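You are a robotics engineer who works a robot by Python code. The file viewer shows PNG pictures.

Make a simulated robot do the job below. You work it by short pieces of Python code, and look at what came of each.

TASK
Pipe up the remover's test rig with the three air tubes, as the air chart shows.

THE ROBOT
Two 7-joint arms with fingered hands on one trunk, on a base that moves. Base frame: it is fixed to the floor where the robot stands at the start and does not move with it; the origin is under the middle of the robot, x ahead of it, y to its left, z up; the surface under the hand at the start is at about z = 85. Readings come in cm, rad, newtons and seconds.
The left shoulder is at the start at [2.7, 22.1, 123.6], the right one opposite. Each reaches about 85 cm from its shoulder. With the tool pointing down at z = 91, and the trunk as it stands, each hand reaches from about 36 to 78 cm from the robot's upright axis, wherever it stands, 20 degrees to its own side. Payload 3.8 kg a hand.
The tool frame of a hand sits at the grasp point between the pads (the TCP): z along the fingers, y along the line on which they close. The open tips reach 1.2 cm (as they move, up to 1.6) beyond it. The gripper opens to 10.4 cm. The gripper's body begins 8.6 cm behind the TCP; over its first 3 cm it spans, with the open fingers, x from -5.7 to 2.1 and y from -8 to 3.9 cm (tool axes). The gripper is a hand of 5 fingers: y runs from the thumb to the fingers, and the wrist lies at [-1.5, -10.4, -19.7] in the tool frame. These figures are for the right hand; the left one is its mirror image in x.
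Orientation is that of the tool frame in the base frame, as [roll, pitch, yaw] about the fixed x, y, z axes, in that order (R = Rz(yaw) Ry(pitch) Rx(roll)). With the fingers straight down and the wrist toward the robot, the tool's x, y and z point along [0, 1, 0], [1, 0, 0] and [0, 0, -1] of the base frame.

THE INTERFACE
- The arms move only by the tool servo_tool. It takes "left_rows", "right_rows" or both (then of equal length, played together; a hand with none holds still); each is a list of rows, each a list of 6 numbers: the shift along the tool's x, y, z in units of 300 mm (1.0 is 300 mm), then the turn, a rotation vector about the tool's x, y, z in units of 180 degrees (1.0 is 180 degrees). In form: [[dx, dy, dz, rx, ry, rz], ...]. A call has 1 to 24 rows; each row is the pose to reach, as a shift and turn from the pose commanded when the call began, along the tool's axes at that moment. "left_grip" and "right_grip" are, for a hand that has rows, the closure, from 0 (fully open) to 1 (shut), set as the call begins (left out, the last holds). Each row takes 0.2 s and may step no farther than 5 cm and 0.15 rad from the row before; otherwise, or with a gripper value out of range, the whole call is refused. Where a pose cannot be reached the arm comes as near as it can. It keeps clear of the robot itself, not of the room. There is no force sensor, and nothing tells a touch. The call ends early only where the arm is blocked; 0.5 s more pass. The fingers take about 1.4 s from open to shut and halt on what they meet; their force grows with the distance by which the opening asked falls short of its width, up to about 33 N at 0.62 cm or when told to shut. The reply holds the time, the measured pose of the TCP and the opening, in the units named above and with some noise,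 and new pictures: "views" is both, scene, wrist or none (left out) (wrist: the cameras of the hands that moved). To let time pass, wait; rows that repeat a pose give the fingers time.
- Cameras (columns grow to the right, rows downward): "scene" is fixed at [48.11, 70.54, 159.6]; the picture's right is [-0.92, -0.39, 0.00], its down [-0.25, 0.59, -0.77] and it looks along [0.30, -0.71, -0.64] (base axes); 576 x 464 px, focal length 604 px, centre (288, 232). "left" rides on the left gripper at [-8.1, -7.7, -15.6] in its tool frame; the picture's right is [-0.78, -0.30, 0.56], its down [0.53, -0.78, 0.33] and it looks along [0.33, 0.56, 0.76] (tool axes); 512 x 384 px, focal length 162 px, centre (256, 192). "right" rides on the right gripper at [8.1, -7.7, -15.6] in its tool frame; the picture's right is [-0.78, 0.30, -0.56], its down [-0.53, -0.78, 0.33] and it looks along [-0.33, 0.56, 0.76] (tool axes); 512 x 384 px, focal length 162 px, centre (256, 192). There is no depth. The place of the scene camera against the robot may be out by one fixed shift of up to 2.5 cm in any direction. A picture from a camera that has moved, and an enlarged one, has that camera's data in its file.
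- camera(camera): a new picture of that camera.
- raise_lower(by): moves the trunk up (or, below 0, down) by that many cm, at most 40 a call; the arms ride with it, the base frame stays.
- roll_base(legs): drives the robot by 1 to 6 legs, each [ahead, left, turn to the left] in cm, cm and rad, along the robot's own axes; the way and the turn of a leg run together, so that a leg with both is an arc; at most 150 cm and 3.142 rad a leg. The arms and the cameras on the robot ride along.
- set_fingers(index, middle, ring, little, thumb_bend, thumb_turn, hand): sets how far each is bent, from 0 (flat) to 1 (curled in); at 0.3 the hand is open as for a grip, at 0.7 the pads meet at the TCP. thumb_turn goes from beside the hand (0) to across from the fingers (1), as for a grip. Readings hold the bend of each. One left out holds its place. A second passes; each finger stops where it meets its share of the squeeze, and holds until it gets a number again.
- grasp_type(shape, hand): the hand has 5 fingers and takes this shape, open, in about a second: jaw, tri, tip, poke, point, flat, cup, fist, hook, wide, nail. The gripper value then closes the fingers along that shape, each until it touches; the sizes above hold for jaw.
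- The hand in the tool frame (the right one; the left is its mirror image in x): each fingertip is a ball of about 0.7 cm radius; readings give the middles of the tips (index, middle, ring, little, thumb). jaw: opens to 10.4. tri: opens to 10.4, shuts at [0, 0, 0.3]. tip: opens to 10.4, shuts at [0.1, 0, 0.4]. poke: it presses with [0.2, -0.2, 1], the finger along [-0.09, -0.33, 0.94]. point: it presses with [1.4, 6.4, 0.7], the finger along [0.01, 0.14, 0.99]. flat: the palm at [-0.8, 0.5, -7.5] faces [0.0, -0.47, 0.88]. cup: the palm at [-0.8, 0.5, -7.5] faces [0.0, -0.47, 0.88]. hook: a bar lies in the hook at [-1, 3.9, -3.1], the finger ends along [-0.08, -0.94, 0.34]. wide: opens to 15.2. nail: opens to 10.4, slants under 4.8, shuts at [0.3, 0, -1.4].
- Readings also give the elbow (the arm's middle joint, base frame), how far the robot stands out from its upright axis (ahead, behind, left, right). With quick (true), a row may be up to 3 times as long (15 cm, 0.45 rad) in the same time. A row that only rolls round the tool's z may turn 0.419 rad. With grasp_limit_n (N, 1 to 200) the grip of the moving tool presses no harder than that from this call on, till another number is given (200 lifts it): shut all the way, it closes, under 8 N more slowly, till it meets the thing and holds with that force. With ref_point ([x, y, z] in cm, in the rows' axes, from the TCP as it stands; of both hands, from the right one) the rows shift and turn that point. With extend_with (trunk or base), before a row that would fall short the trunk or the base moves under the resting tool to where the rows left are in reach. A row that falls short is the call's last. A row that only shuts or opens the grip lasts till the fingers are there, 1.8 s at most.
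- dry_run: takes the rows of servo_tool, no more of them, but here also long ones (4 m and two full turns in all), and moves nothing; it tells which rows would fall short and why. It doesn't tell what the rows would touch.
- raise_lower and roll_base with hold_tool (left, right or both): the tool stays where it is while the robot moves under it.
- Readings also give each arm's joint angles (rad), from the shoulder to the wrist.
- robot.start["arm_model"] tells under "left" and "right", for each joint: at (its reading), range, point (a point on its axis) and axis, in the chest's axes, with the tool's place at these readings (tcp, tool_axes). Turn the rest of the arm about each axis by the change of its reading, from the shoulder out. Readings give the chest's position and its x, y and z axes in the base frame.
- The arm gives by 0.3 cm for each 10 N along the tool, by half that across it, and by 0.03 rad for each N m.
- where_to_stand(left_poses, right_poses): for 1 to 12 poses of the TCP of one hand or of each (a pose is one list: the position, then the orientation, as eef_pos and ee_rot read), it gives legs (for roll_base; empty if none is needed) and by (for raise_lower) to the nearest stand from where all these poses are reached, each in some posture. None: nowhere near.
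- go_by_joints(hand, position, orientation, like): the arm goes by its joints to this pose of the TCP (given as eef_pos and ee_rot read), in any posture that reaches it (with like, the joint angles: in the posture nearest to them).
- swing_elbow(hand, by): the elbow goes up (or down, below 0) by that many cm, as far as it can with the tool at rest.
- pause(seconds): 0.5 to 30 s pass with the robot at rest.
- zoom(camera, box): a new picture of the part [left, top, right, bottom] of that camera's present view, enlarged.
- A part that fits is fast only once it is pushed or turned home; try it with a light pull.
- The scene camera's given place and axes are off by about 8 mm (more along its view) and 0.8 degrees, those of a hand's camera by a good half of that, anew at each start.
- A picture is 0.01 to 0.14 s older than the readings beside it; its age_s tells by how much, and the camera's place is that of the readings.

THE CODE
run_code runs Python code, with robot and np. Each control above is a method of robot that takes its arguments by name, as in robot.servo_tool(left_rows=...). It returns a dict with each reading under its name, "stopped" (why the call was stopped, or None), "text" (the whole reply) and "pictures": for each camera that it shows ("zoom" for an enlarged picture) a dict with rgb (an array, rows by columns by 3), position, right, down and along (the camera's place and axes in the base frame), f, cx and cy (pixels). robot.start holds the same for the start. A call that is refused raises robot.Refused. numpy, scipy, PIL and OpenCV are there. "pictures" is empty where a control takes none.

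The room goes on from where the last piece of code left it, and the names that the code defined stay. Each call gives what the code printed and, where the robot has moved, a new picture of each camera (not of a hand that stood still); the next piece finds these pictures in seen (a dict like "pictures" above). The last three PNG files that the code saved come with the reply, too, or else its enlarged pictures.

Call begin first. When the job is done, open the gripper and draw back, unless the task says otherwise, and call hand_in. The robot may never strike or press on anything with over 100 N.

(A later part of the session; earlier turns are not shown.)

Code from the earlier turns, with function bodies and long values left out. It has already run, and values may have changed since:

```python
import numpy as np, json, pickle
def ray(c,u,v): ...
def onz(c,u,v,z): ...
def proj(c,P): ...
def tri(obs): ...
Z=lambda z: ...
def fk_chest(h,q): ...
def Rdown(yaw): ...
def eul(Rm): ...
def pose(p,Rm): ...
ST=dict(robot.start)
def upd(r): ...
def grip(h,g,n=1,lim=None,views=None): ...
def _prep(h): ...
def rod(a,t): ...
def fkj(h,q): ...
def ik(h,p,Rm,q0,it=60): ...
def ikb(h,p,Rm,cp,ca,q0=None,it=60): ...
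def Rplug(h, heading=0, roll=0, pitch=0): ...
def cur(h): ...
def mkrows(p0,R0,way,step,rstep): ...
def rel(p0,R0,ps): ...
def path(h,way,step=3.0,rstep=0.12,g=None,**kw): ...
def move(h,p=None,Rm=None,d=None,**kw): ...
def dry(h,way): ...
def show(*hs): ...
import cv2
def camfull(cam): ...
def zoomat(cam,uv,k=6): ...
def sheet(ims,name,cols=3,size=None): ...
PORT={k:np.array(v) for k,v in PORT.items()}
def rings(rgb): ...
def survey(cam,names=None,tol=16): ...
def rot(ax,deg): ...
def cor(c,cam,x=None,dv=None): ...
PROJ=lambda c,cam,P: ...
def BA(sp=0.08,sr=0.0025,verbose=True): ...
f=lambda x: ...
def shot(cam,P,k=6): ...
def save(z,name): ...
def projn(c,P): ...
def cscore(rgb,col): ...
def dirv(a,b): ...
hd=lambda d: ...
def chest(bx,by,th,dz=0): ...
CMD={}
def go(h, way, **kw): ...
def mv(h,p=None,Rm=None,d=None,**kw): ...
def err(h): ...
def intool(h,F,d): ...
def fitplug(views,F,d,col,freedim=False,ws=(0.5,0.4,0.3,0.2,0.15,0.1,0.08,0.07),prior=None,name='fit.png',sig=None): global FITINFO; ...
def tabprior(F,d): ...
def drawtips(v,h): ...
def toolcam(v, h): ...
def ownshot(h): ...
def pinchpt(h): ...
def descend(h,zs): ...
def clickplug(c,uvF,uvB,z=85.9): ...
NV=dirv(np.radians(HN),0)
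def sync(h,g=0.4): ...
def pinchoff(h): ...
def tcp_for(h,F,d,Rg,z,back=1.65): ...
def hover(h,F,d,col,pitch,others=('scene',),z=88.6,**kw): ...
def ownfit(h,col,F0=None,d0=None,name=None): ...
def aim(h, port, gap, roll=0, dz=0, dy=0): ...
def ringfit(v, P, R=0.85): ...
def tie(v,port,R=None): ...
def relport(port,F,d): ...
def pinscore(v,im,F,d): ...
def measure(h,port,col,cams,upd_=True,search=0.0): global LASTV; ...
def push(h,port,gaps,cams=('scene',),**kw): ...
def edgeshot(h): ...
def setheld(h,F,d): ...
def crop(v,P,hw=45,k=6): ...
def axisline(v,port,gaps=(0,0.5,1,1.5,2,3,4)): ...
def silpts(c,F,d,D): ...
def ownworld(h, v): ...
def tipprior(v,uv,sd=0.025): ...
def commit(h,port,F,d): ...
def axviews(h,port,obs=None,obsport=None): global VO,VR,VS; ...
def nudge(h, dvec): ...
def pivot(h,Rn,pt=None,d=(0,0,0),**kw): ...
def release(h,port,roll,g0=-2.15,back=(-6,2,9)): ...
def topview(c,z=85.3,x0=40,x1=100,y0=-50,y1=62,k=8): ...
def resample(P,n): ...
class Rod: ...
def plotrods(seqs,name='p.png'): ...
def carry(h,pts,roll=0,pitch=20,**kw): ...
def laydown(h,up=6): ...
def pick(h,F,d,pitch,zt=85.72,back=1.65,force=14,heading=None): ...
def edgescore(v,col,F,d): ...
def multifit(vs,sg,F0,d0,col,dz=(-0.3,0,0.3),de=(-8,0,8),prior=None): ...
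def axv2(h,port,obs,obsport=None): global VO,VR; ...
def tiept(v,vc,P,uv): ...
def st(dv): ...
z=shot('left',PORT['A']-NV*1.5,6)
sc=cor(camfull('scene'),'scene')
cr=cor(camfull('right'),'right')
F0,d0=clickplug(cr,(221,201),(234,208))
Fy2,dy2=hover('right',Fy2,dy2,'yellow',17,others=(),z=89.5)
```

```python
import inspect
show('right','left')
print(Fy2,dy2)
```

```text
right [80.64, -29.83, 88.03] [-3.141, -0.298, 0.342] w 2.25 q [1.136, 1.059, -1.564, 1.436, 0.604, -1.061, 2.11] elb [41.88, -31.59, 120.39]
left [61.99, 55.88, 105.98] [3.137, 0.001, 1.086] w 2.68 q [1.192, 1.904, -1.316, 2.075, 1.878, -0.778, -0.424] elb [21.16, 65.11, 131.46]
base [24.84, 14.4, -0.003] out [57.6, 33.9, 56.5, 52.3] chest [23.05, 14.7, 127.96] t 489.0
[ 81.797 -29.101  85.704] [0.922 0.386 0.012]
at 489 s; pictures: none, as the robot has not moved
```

```python
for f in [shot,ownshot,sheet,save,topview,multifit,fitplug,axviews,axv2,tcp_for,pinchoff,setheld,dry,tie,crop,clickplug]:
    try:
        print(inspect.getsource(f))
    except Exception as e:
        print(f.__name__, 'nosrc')
sc=camfull('scene')
save(cv2.resize(sc['rgb'],None,fx=2,fy=2,interpolation=cv2.INTER_CUBIC),'a.png')
sheet([camfull('right')['rgb'],shot('right',Fy2,4)['rgb']],'b.png',cols=2)
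```

```text
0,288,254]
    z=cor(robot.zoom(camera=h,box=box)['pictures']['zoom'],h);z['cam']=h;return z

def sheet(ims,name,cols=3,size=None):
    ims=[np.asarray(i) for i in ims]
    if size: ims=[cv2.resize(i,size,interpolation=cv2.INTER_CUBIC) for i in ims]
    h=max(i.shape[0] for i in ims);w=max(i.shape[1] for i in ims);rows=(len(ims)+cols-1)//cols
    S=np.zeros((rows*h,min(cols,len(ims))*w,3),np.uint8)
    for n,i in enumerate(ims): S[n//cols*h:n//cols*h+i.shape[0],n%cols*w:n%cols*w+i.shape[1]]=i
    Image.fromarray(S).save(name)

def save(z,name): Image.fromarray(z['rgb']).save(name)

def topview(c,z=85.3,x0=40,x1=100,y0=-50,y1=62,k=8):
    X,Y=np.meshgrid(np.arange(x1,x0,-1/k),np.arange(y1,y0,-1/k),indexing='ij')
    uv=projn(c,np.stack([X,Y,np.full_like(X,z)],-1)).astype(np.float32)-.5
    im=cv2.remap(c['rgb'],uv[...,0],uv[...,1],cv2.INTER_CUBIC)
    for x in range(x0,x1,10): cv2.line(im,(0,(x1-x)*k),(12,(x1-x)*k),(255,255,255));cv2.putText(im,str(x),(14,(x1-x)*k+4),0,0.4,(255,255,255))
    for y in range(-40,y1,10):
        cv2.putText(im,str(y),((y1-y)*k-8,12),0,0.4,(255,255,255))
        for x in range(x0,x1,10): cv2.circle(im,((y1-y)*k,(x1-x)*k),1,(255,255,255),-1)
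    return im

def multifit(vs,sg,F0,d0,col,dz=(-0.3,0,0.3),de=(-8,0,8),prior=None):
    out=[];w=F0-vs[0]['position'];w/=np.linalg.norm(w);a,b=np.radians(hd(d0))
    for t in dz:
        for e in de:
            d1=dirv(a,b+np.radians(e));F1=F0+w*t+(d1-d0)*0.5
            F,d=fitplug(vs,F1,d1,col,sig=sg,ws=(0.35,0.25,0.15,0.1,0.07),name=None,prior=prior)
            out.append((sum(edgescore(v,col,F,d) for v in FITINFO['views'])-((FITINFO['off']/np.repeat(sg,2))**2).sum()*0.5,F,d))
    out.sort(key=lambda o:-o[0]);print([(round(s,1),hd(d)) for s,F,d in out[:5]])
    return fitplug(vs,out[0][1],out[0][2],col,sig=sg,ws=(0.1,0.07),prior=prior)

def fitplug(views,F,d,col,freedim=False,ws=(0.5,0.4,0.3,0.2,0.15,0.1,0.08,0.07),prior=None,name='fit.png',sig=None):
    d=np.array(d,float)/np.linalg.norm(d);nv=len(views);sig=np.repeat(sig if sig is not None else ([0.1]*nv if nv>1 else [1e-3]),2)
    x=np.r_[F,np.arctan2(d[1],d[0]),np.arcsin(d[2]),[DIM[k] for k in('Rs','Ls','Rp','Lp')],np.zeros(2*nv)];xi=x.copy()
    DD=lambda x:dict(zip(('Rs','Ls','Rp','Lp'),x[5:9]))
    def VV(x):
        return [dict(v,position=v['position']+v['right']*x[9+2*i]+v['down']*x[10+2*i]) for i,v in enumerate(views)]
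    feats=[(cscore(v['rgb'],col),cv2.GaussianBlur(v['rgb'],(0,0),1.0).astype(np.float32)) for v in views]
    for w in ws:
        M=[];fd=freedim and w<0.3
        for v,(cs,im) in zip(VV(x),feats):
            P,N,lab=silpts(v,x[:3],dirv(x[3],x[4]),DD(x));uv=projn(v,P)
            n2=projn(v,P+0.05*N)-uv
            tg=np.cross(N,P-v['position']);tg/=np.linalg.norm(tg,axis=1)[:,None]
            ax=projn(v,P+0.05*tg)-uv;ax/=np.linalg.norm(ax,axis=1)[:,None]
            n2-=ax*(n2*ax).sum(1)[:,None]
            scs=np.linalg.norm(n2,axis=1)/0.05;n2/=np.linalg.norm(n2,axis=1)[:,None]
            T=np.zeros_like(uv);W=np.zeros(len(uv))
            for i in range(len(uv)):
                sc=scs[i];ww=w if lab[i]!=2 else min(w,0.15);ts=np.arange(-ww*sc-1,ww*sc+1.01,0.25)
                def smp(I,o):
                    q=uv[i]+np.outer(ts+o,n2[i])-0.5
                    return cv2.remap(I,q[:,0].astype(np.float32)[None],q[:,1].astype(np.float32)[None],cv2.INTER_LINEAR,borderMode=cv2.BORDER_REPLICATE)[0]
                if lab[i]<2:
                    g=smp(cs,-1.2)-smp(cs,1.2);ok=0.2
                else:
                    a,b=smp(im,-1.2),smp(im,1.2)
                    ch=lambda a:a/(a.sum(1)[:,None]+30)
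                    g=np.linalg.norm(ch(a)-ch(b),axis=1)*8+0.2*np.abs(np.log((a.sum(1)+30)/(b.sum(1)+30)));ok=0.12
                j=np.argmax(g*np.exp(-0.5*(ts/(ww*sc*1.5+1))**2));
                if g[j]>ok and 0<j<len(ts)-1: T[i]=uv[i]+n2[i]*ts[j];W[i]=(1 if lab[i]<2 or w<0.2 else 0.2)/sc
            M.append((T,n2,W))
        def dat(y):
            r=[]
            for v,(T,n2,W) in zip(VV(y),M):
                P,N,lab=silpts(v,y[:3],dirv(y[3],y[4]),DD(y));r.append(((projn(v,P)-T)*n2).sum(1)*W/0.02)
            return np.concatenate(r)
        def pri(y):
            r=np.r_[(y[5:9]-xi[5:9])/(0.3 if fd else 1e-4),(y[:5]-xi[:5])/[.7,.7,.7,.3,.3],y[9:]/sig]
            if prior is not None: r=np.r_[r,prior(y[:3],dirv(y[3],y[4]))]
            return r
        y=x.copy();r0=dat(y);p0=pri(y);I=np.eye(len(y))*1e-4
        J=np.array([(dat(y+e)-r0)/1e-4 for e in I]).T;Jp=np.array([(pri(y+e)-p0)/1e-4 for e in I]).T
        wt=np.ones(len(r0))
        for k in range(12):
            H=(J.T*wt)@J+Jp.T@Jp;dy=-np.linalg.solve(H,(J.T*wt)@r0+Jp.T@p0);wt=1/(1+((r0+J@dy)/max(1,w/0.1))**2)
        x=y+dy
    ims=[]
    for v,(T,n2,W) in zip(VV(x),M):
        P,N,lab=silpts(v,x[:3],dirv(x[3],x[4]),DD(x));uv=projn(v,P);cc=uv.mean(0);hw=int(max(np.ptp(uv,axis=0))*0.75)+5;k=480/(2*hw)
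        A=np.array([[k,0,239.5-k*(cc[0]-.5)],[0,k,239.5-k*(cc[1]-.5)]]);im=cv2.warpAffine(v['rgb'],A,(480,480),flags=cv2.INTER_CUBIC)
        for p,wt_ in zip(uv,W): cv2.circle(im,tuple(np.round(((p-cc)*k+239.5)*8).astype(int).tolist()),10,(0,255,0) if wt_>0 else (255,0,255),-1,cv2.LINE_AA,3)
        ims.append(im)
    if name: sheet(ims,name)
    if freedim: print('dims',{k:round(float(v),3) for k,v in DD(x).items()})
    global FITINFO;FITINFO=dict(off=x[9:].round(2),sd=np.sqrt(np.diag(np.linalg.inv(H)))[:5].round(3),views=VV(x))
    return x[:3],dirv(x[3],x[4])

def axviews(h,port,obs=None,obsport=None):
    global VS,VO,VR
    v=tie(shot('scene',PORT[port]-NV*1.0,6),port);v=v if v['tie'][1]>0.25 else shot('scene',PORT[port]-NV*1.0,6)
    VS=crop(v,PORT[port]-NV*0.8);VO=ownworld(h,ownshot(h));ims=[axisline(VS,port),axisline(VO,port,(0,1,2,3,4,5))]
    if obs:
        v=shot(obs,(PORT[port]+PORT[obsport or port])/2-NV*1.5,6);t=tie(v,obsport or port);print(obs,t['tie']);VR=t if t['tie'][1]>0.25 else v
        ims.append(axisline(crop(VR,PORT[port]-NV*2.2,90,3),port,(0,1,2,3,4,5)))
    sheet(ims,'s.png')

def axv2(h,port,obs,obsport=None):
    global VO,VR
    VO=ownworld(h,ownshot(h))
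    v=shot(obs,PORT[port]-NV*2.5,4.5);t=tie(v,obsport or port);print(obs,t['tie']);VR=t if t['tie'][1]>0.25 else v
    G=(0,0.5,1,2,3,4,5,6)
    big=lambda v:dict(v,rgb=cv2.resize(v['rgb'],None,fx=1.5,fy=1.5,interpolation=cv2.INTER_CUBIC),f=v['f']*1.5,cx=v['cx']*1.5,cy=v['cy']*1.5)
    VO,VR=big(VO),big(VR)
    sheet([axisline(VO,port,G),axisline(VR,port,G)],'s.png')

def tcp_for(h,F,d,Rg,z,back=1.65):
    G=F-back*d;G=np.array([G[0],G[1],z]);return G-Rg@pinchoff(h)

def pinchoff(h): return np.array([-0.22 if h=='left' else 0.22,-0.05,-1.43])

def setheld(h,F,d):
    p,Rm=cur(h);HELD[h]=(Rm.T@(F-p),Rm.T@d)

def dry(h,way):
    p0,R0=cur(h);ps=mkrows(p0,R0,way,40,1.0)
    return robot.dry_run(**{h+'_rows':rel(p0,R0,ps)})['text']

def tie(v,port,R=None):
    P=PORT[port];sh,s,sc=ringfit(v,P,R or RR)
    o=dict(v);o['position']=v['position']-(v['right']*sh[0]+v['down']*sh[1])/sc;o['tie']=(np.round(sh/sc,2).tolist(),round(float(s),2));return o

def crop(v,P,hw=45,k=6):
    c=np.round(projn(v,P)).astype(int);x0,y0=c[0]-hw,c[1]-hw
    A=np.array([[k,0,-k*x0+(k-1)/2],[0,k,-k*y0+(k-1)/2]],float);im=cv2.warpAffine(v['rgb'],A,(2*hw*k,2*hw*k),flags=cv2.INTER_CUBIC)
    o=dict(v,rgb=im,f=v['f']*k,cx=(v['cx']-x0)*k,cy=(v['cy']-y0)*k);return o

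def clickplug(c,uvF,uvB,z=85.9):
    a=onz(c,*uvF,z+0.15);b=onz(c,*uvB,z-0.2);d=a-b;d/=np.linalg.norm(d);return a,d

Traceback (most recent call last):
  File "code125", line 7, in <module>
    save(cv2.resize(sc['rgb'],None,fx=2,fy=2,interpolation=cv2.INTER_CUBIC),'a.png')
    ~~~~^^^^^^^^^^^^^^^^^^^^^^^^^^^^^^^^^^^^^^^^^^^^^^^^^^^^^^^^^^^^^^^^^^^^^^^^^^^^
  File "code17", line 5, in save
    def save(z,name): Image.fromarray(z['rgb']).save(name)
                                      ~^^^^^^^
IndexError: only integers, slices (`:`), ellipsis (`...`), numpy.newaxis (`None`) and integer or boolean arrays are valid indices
at 489 s; pictures: none, as the robot has not moved
```

```python
sc=camfull('scene')
sheet([sc['rgb']],'a.png',size=(1152,928))
sheet([camfull('right')['rgb'],shot('right',Fy2,4)['rgb']],'b.png',cols=2)
sheet([topview(sc)],'c.png')
```

```text
at 489 s; pictures: a.png, b.png, c.png
```

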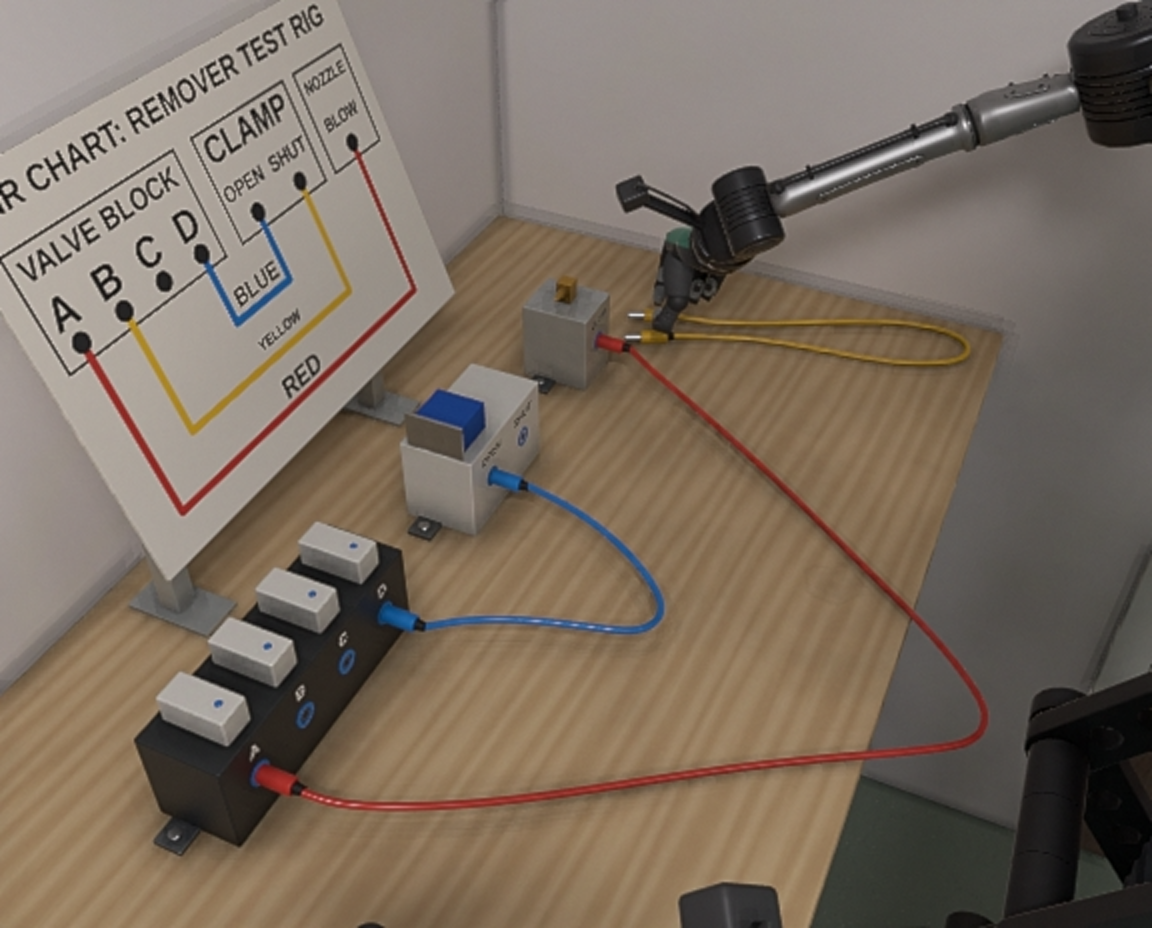

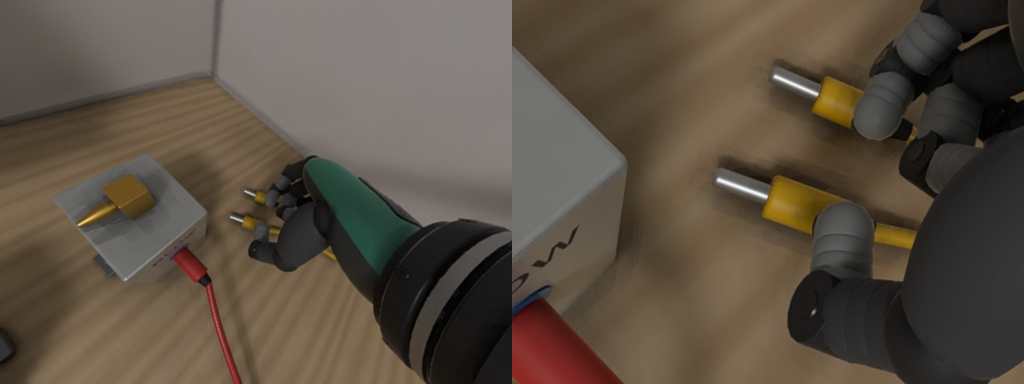

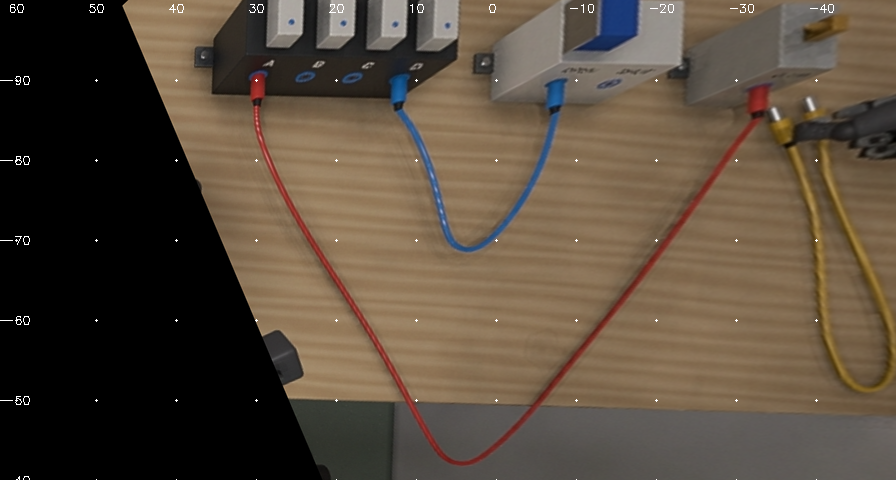

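```python
ims=pick('right',Fy2,dy2,17,zt=85.65,back=1.7,force=15)
sheet(ims,'s.png')
```

```text
pinch [ 80.307 -29.764  85.822] [0.06 0.02 0.08]
1.16 [0.41, 1.14, -1.26] [0.3, -1.38, -1.51]
0.85 [0.34, 1.02, -1.44] [0.29, -1.31, -1.62]
at 493 s; pictures: scene, right, s.png
```

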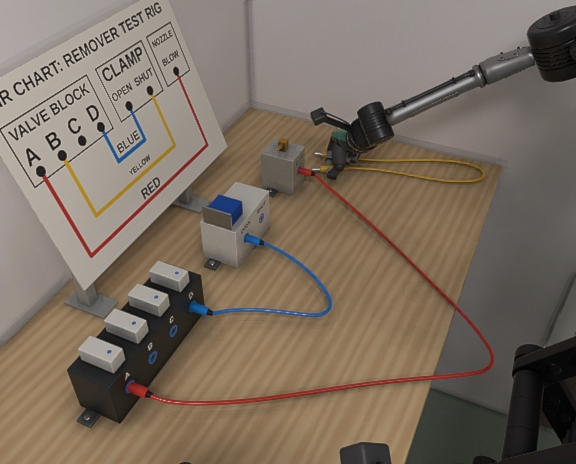

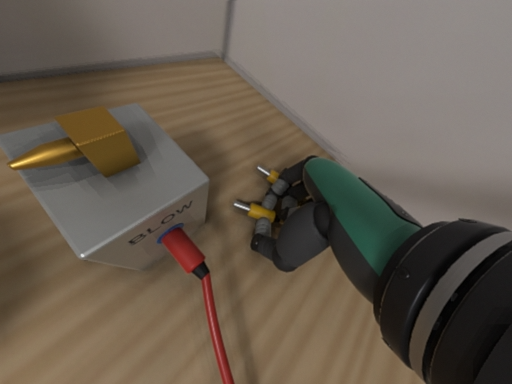

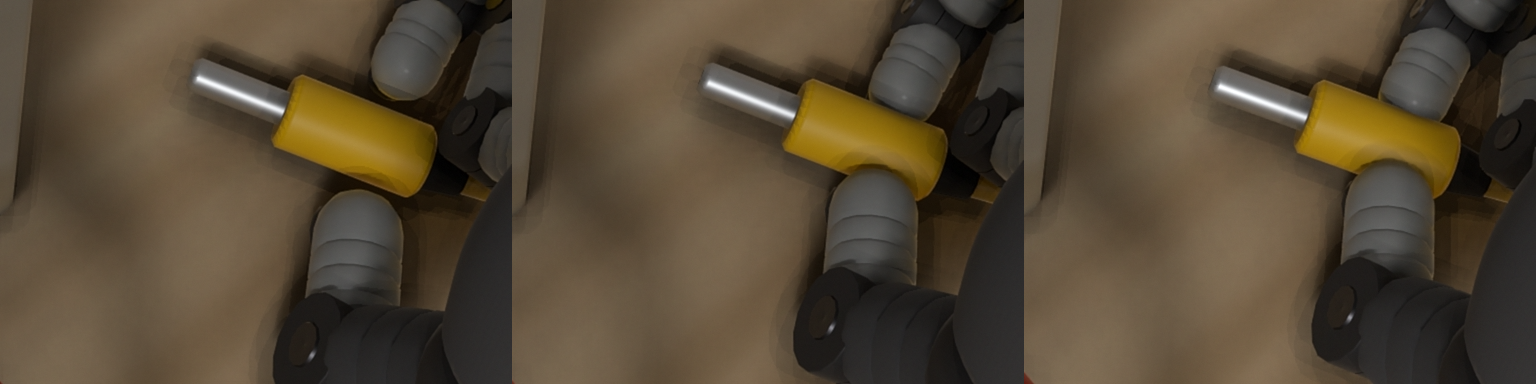

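```python
p,Rm=CMD['right'];P=p+Rm@pinchoff('right');print(P)
carry('right',[(P[0]-0.5,P[1]-0.2,88.5,22),(P[0]-2.5,P[1],95,25),(73,-20,96,35),(66,-8,95,50)],pitch=17)
sheet([ownshot('right')['rgb']],'s.png')
```

```text
[ 80.229 -29.757  85.65 ]
right w 0.73 [0.4, 1.08, -1.3] [0.31, -1.4, -1.47] q [1.152, 1.22, -1.662, 2.299, 0.374, -1.307, 2.149] elb [38.12, -33.73, 122.34]
at 501 s; pictures: scene, right, s.png
```

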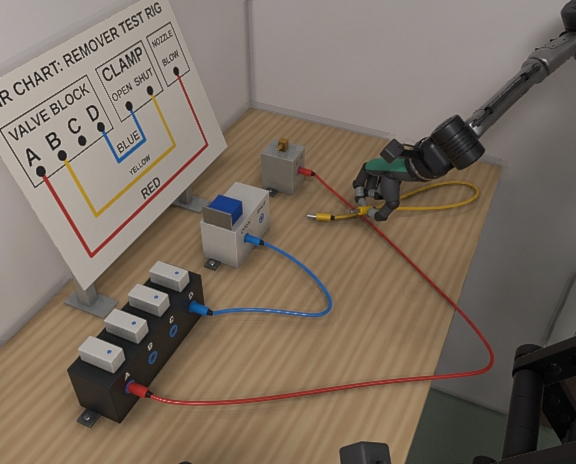

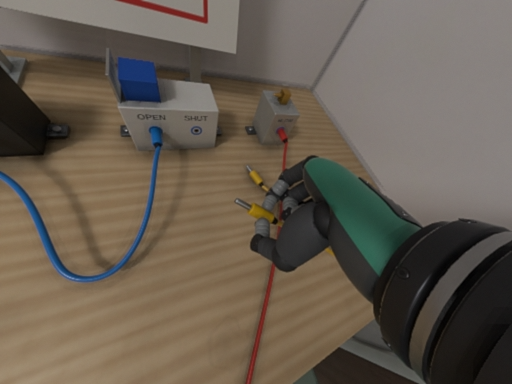

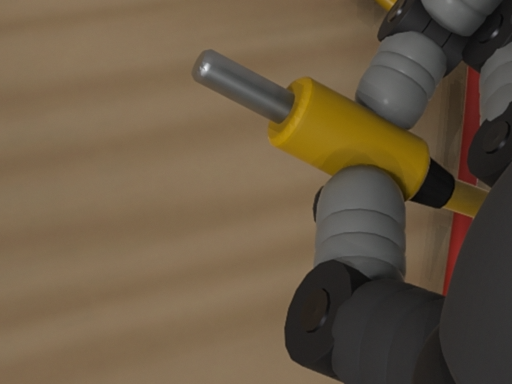

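```python
a=shot('scene',np.array([68,-18,87.]),4);b=shot('right',np.array([73,-16,87.]),3)
sheet([a['rgb'],b['rgb']],'s.png',cols=2,size=(800,620))
sc=cor(camfull('scene'),'scene');sheet([topview(sc)],'c.png')
```

```text
at 502 s; pictures: s.png, c.png
```

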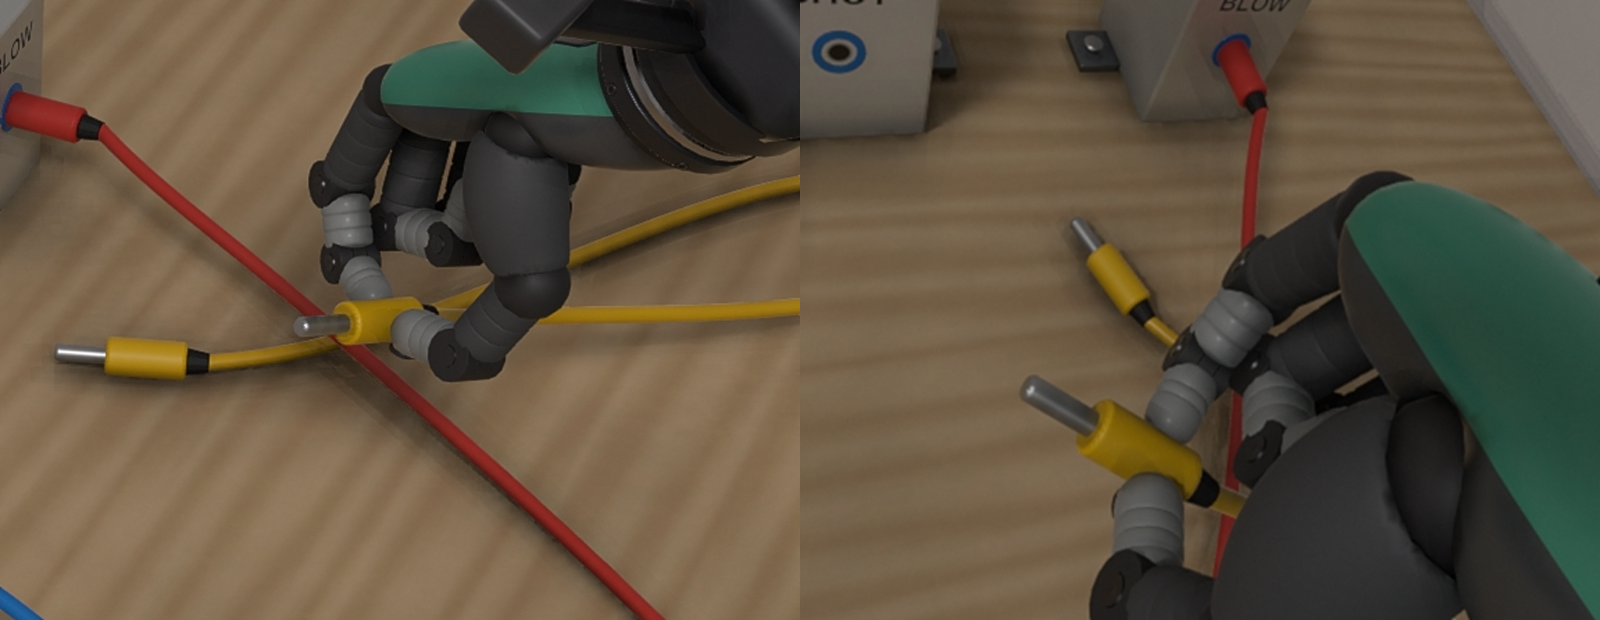

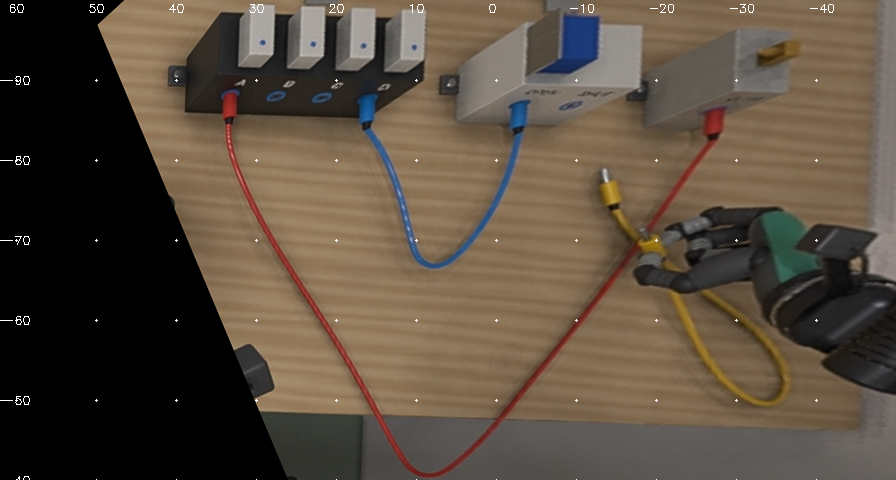

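```python
from scipy import ndimage as ndi
from scipy.optimize import minimize
def redmask(im):
    a=im.astype(float);return (a[...,0]>1.9*a[...,1])&(a[...,0]>1.9*a[...,2])&(a[...,0]>70)
sc=cor(camfull('scene'),'scene');rc=cor(camfull('right'),'right')
dts=[ndi.distance_transform_edt(~redmask(c['rgb']))-ndi.distance_transform_edt(redmask(c['rgb'])) for c in (sc,rc)]
for x in [78,76,74,72,70,68,66,64,62,60,58,56,54]:
    Y,Z=np.meshgrid(np.arange(-24,-2,0.1),np.arange(85.2,90.5,0.1))
    P=np.stack([np.full_like(Y,x),Y,Z],-1);s=0
    for c,dt in zip((sc,rc),dts):
        uv=projn(c,P)-0.5;s=s+ndi.map_coordinates(dt,[uv[...,1],uv[...,0]],order=1,mode='nearest')
    i=np.unravel_index(np.argmin(s),s.shape);print(x,P[i].round(1),s[i].round(1))
```

```text
78 [ 78.  -20.3  88.5] -3.0
76 [ 76.  -19.2  88.3] -2.4
74 [ 74.  -17.1  90.3] 2.5
72 [ 72.  -19.3  85.2] 12.5
70 [ 70.  -17.3  85.2] 5.2
68 [ 68.  -15.8  86. ] -2.3
66 [ 66.  -14.8  85.2] 2.3
64 [ 64.  -13.8  85.2] 3.1
62 [ 62.  -10.1  87.3] 9.5
60 [ 60.  -10.6  85.3] -3.4
58 [58.  -9.2 85.2] -3.2
56 [56.  -7.5 85.2] -3.2
54 [54.  -5.9 85.2] -3.4
at 502 s; pictures: none, as the robot has not moved
```

```python
carry('right',[(72,-19,95,36),(75,-28,94,27),(75,-29,91,25)],pitch=17,step=1.5)
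sc=cor(camfull('scene'),'scene');sheet([topview(sc)],'c.png')
sheet([shot('scene',np.array([74,-24,87.]),4)['rgb'],shot('right',np.array([76,-25,87.]),2.5)['rgb']],'s.png',cols=2,size=(800,620))
```

```text
right w 0.72 [0.4, 1.08, -1.3] [0.31, -1.4, -1.47] q [1.148, 1.265, -1.606, 1.728, 0.564, -1.049, 2.115] elb [37.12, -34.27, 122.5]
at 506 s; pictures: scene, right, c.png, s.png
```

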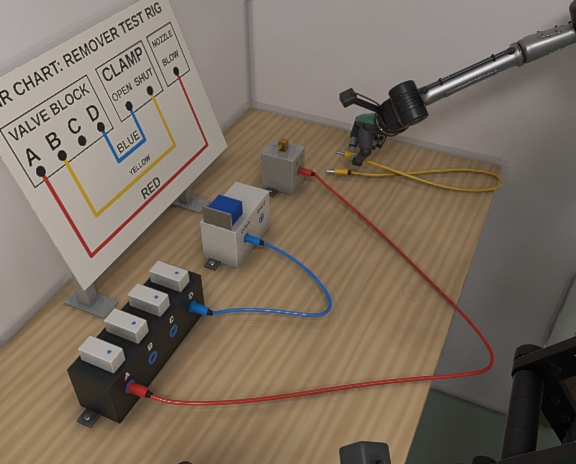

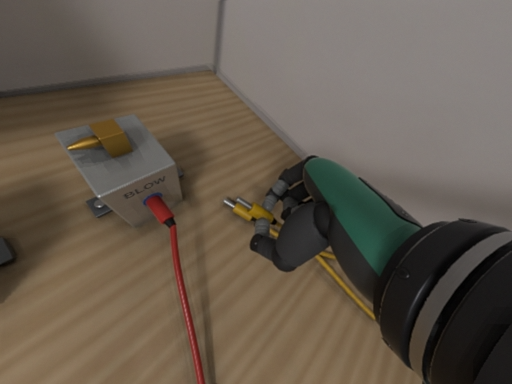

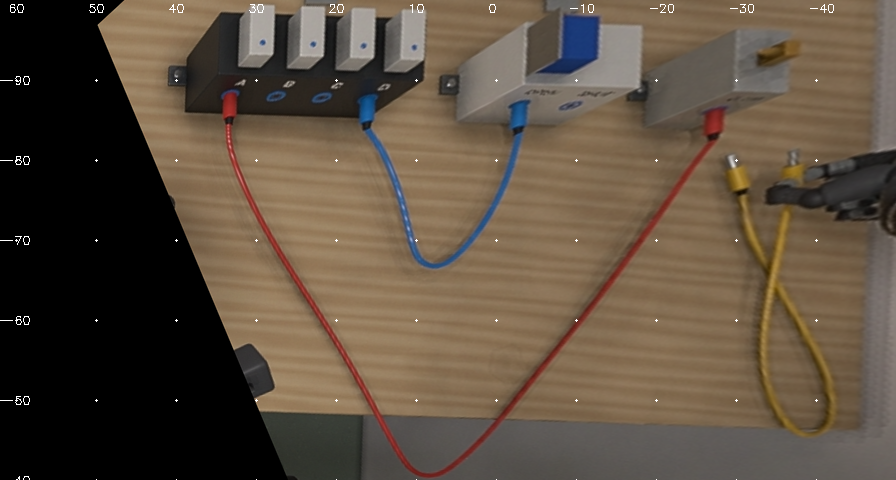

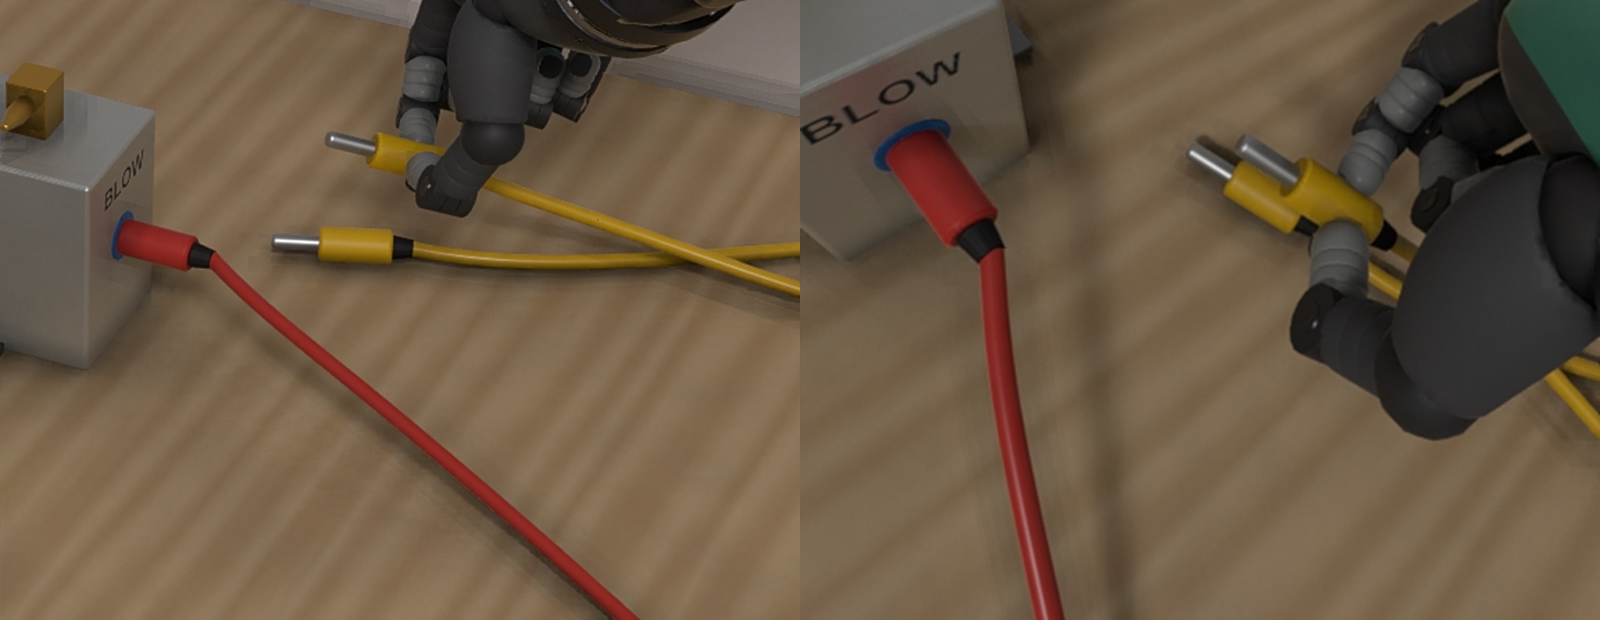

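```python
carry('right',[(75.7,-25,89,29),(76,-25,87,29)],pitch=17,step=1.2)
laydown('right',up=3.5)
sc=cor(camfull('scene'),'scene');sheet([topview(sc)],'c.png')
sheet([shot('scene',np.array([72,-26,87.]),4)['rgb'],shot('right',np.array([74,-25,86.]),2.5)['rgb']],'s.png',cols=2,size=(800,620))
```

```text
right w 0.72 [0.4, 1.08, -1.3] [0.31, -1.4, -1.47] q [1.096, 1.136, -1.639, 1.653, 0.48, -1.021, 2.185] elb [39.76, -32.8, 120.37]
at 513 s; pictures: scene, right, c.png, s.png
```

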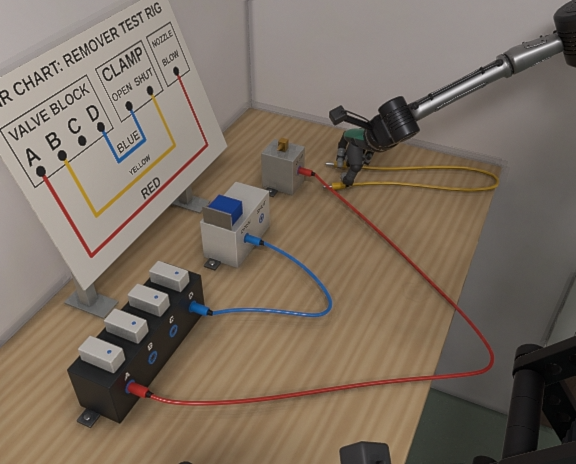

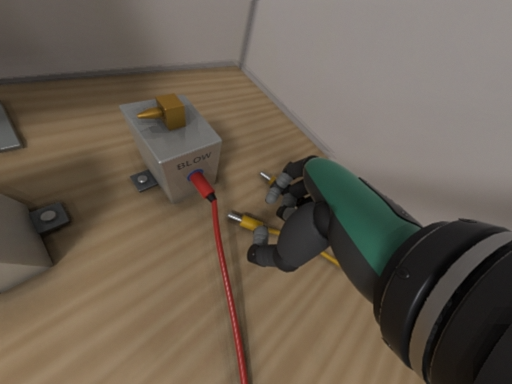

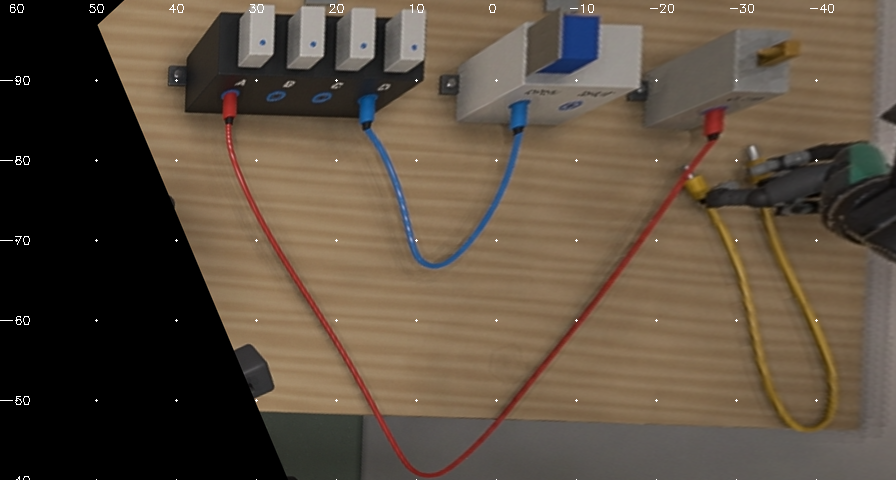

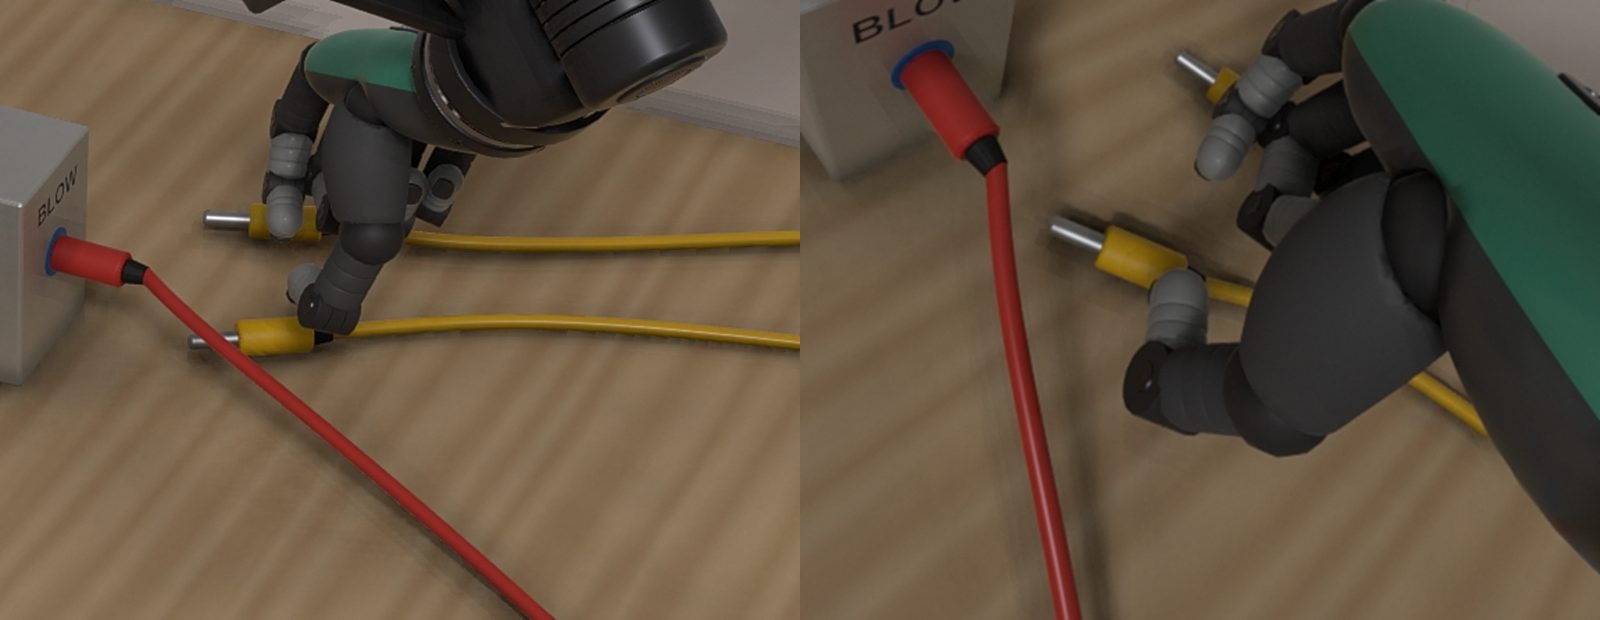

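```python
h='right'
Rg=Rplug(h,17,0,10)
def at(P,Rg): return np.array(P,float)-Rg@pinchoff(h)
mv(h,at((65,-30.7,89.5),Rg),Rg,step=2);sync(h)
mv(h,at((65,-30.7,86.8),Rg),Rg,step=1);sync(h)
i1=ownshot(h)['rgb']
sheet([i1,cv2.resize(shot('scene',np.array([65,-30.7,86.]),6)['rgb'],(512,384))],'s.png')
```

```text
at 515 s; pictures: scene, right, s.png
```

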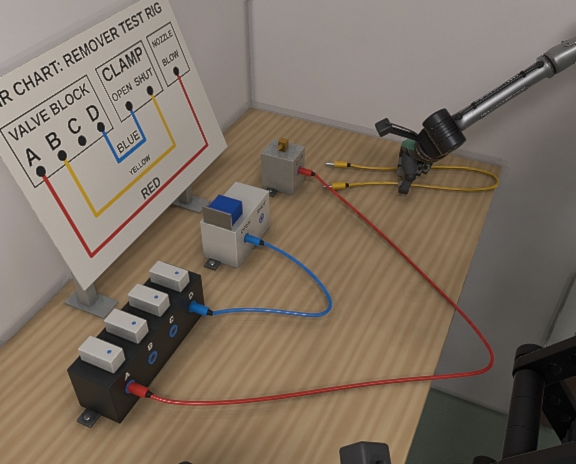

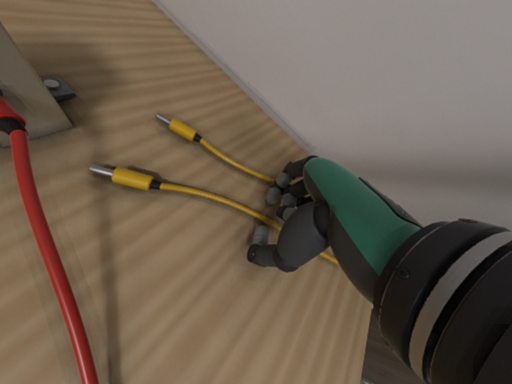

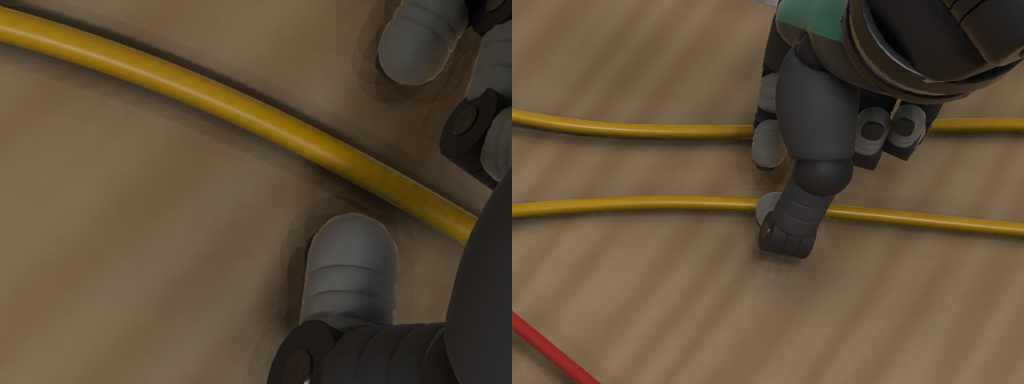

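```python
mv(h,at((65,-30.7,85.72),Rg),Rg,step=0.5);print(err(h))
grip(h,1.0,lim=3);print(ST[h+'_grip_width'],ST[h+'_fingertips'][0],ST[h+'_fingertips'][4]);i1=ownshot(h)['rgb']
R2=Rplug(h,20,0,10)
mv(h,at((65.5,-25,85.8),R2),R2,step=1.0);print(err(h),ST[h+'_grip_width'])
sheet([i1,ownshot(h)['rgb'],cv2.resize(shot('scene',np.array([72,-22,86.]),4)['rgb'],(512,384))],'s.png')
sheet([topview(cor(camfull('scene'),'scene'))],'c.png')
```

```text
(array([ 0.08,  0.08, -0.01]), array([-0.002,  0.001,  0.001]))
1.31 [0.28, 1.07, -1.39] [0.2, -1.62, -1.57]
(array([0.14, 0.1 , 0.07]), array([-0.003,  0.001, -0.003])) 0.01
at 519 s; pictures: scene, right, s.png, c.png
```

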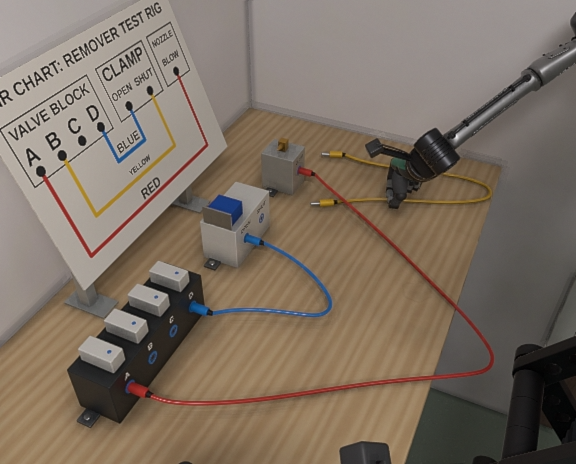

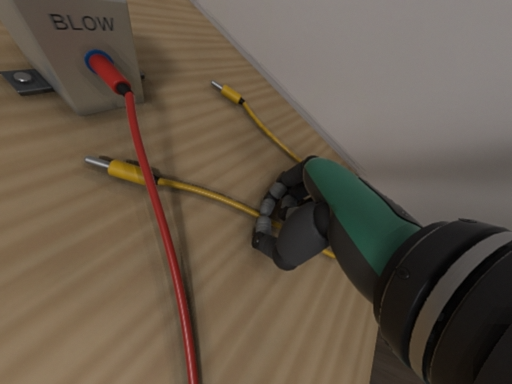

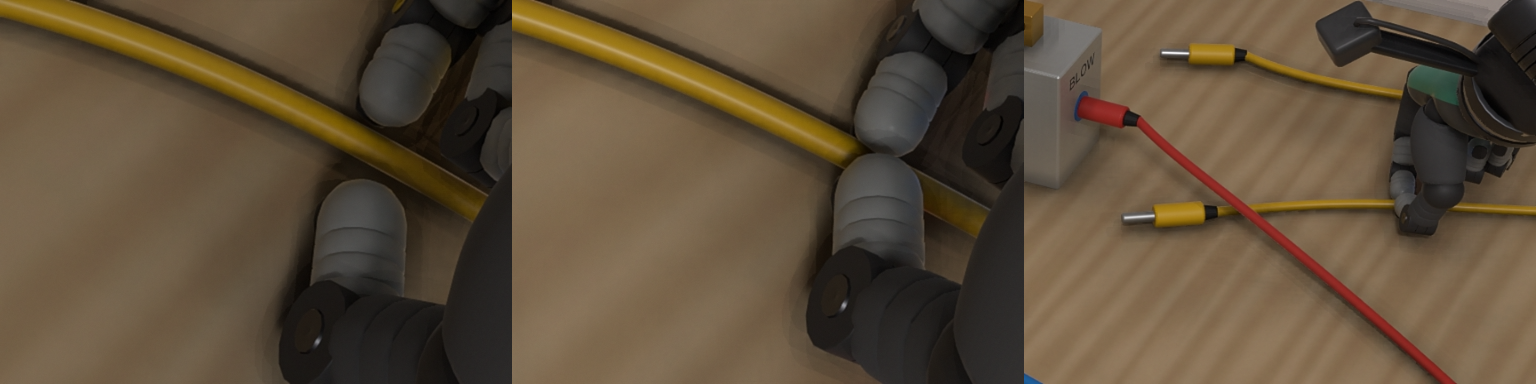

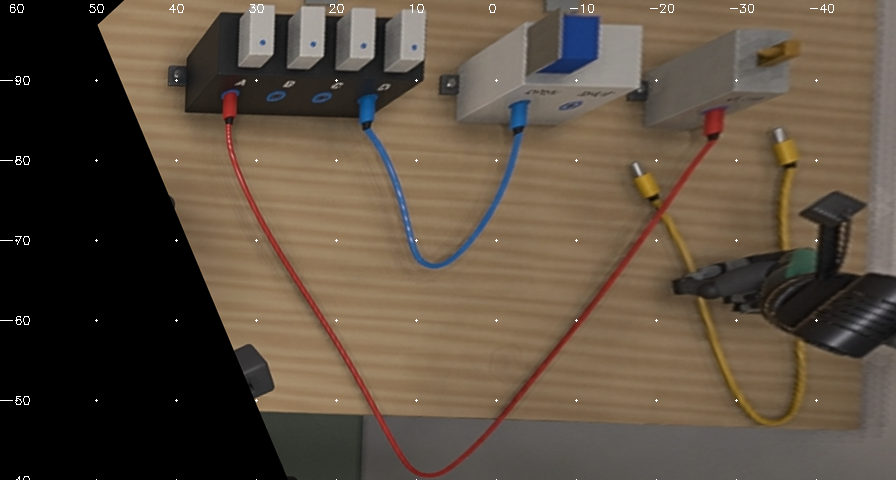

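```python
R2=Rplug(h,26,0,10)
mv(h,at((65.8,-19.5,85.8),R2),R2,step=1.0);print(err(h),ST[h+'_grip_width'])
grip(h,0.74,n=4);mv(h,d=[0,-1,6],step=1.5)
sheet([topview(cor(camfull('scene'),'scene'))],'c.png')
```

```text
(array([-0.06,  0.08, -0.03]), array([-0.006,  0.001, -0.004])) 0.01
at 524 s; pictures: scene, right, c.png
```

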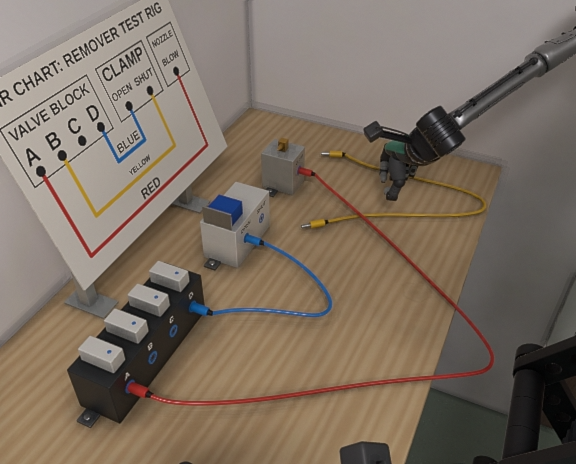

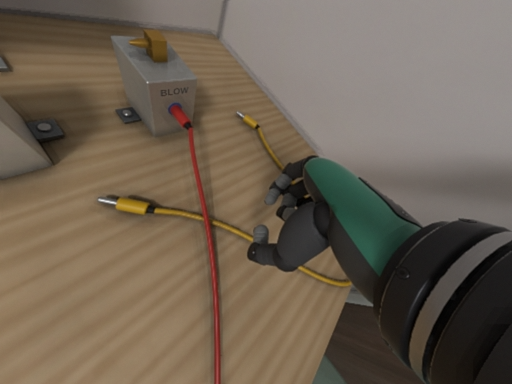

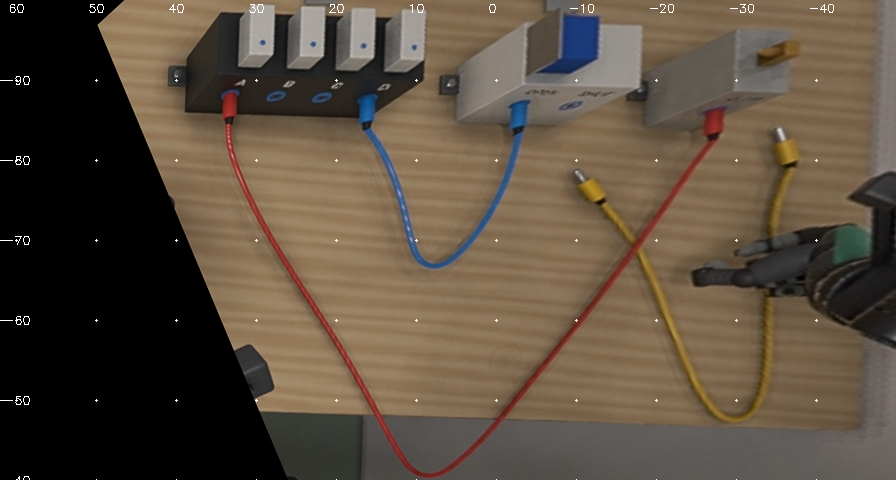

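```python
F0=np.array([77.3,-10.6,85.75]);d0=dirv(np.radians(45),0)
v=shot('scene',F0,6);F0,d0=fitplug([v],F0,d0,'yellow',prior=tabprior,name=None);print(F0,hd(d0))
Fy2,dy2=hover(h,F0,d0,'yellow',12,z=89.2)
```

```text
[ 77.024 -10.244  86.003] (46.9, 7.0)
[ 77.204 -10.598  85.655] (38.0, -0.7) [ 0.04 -0.05  0.02 -0.  ] (array([-0.03,  0.01, -0.03]), array([-0.001, -0.002,  0.001]))
at 526 s; pictures: scene, right, fit.png
```

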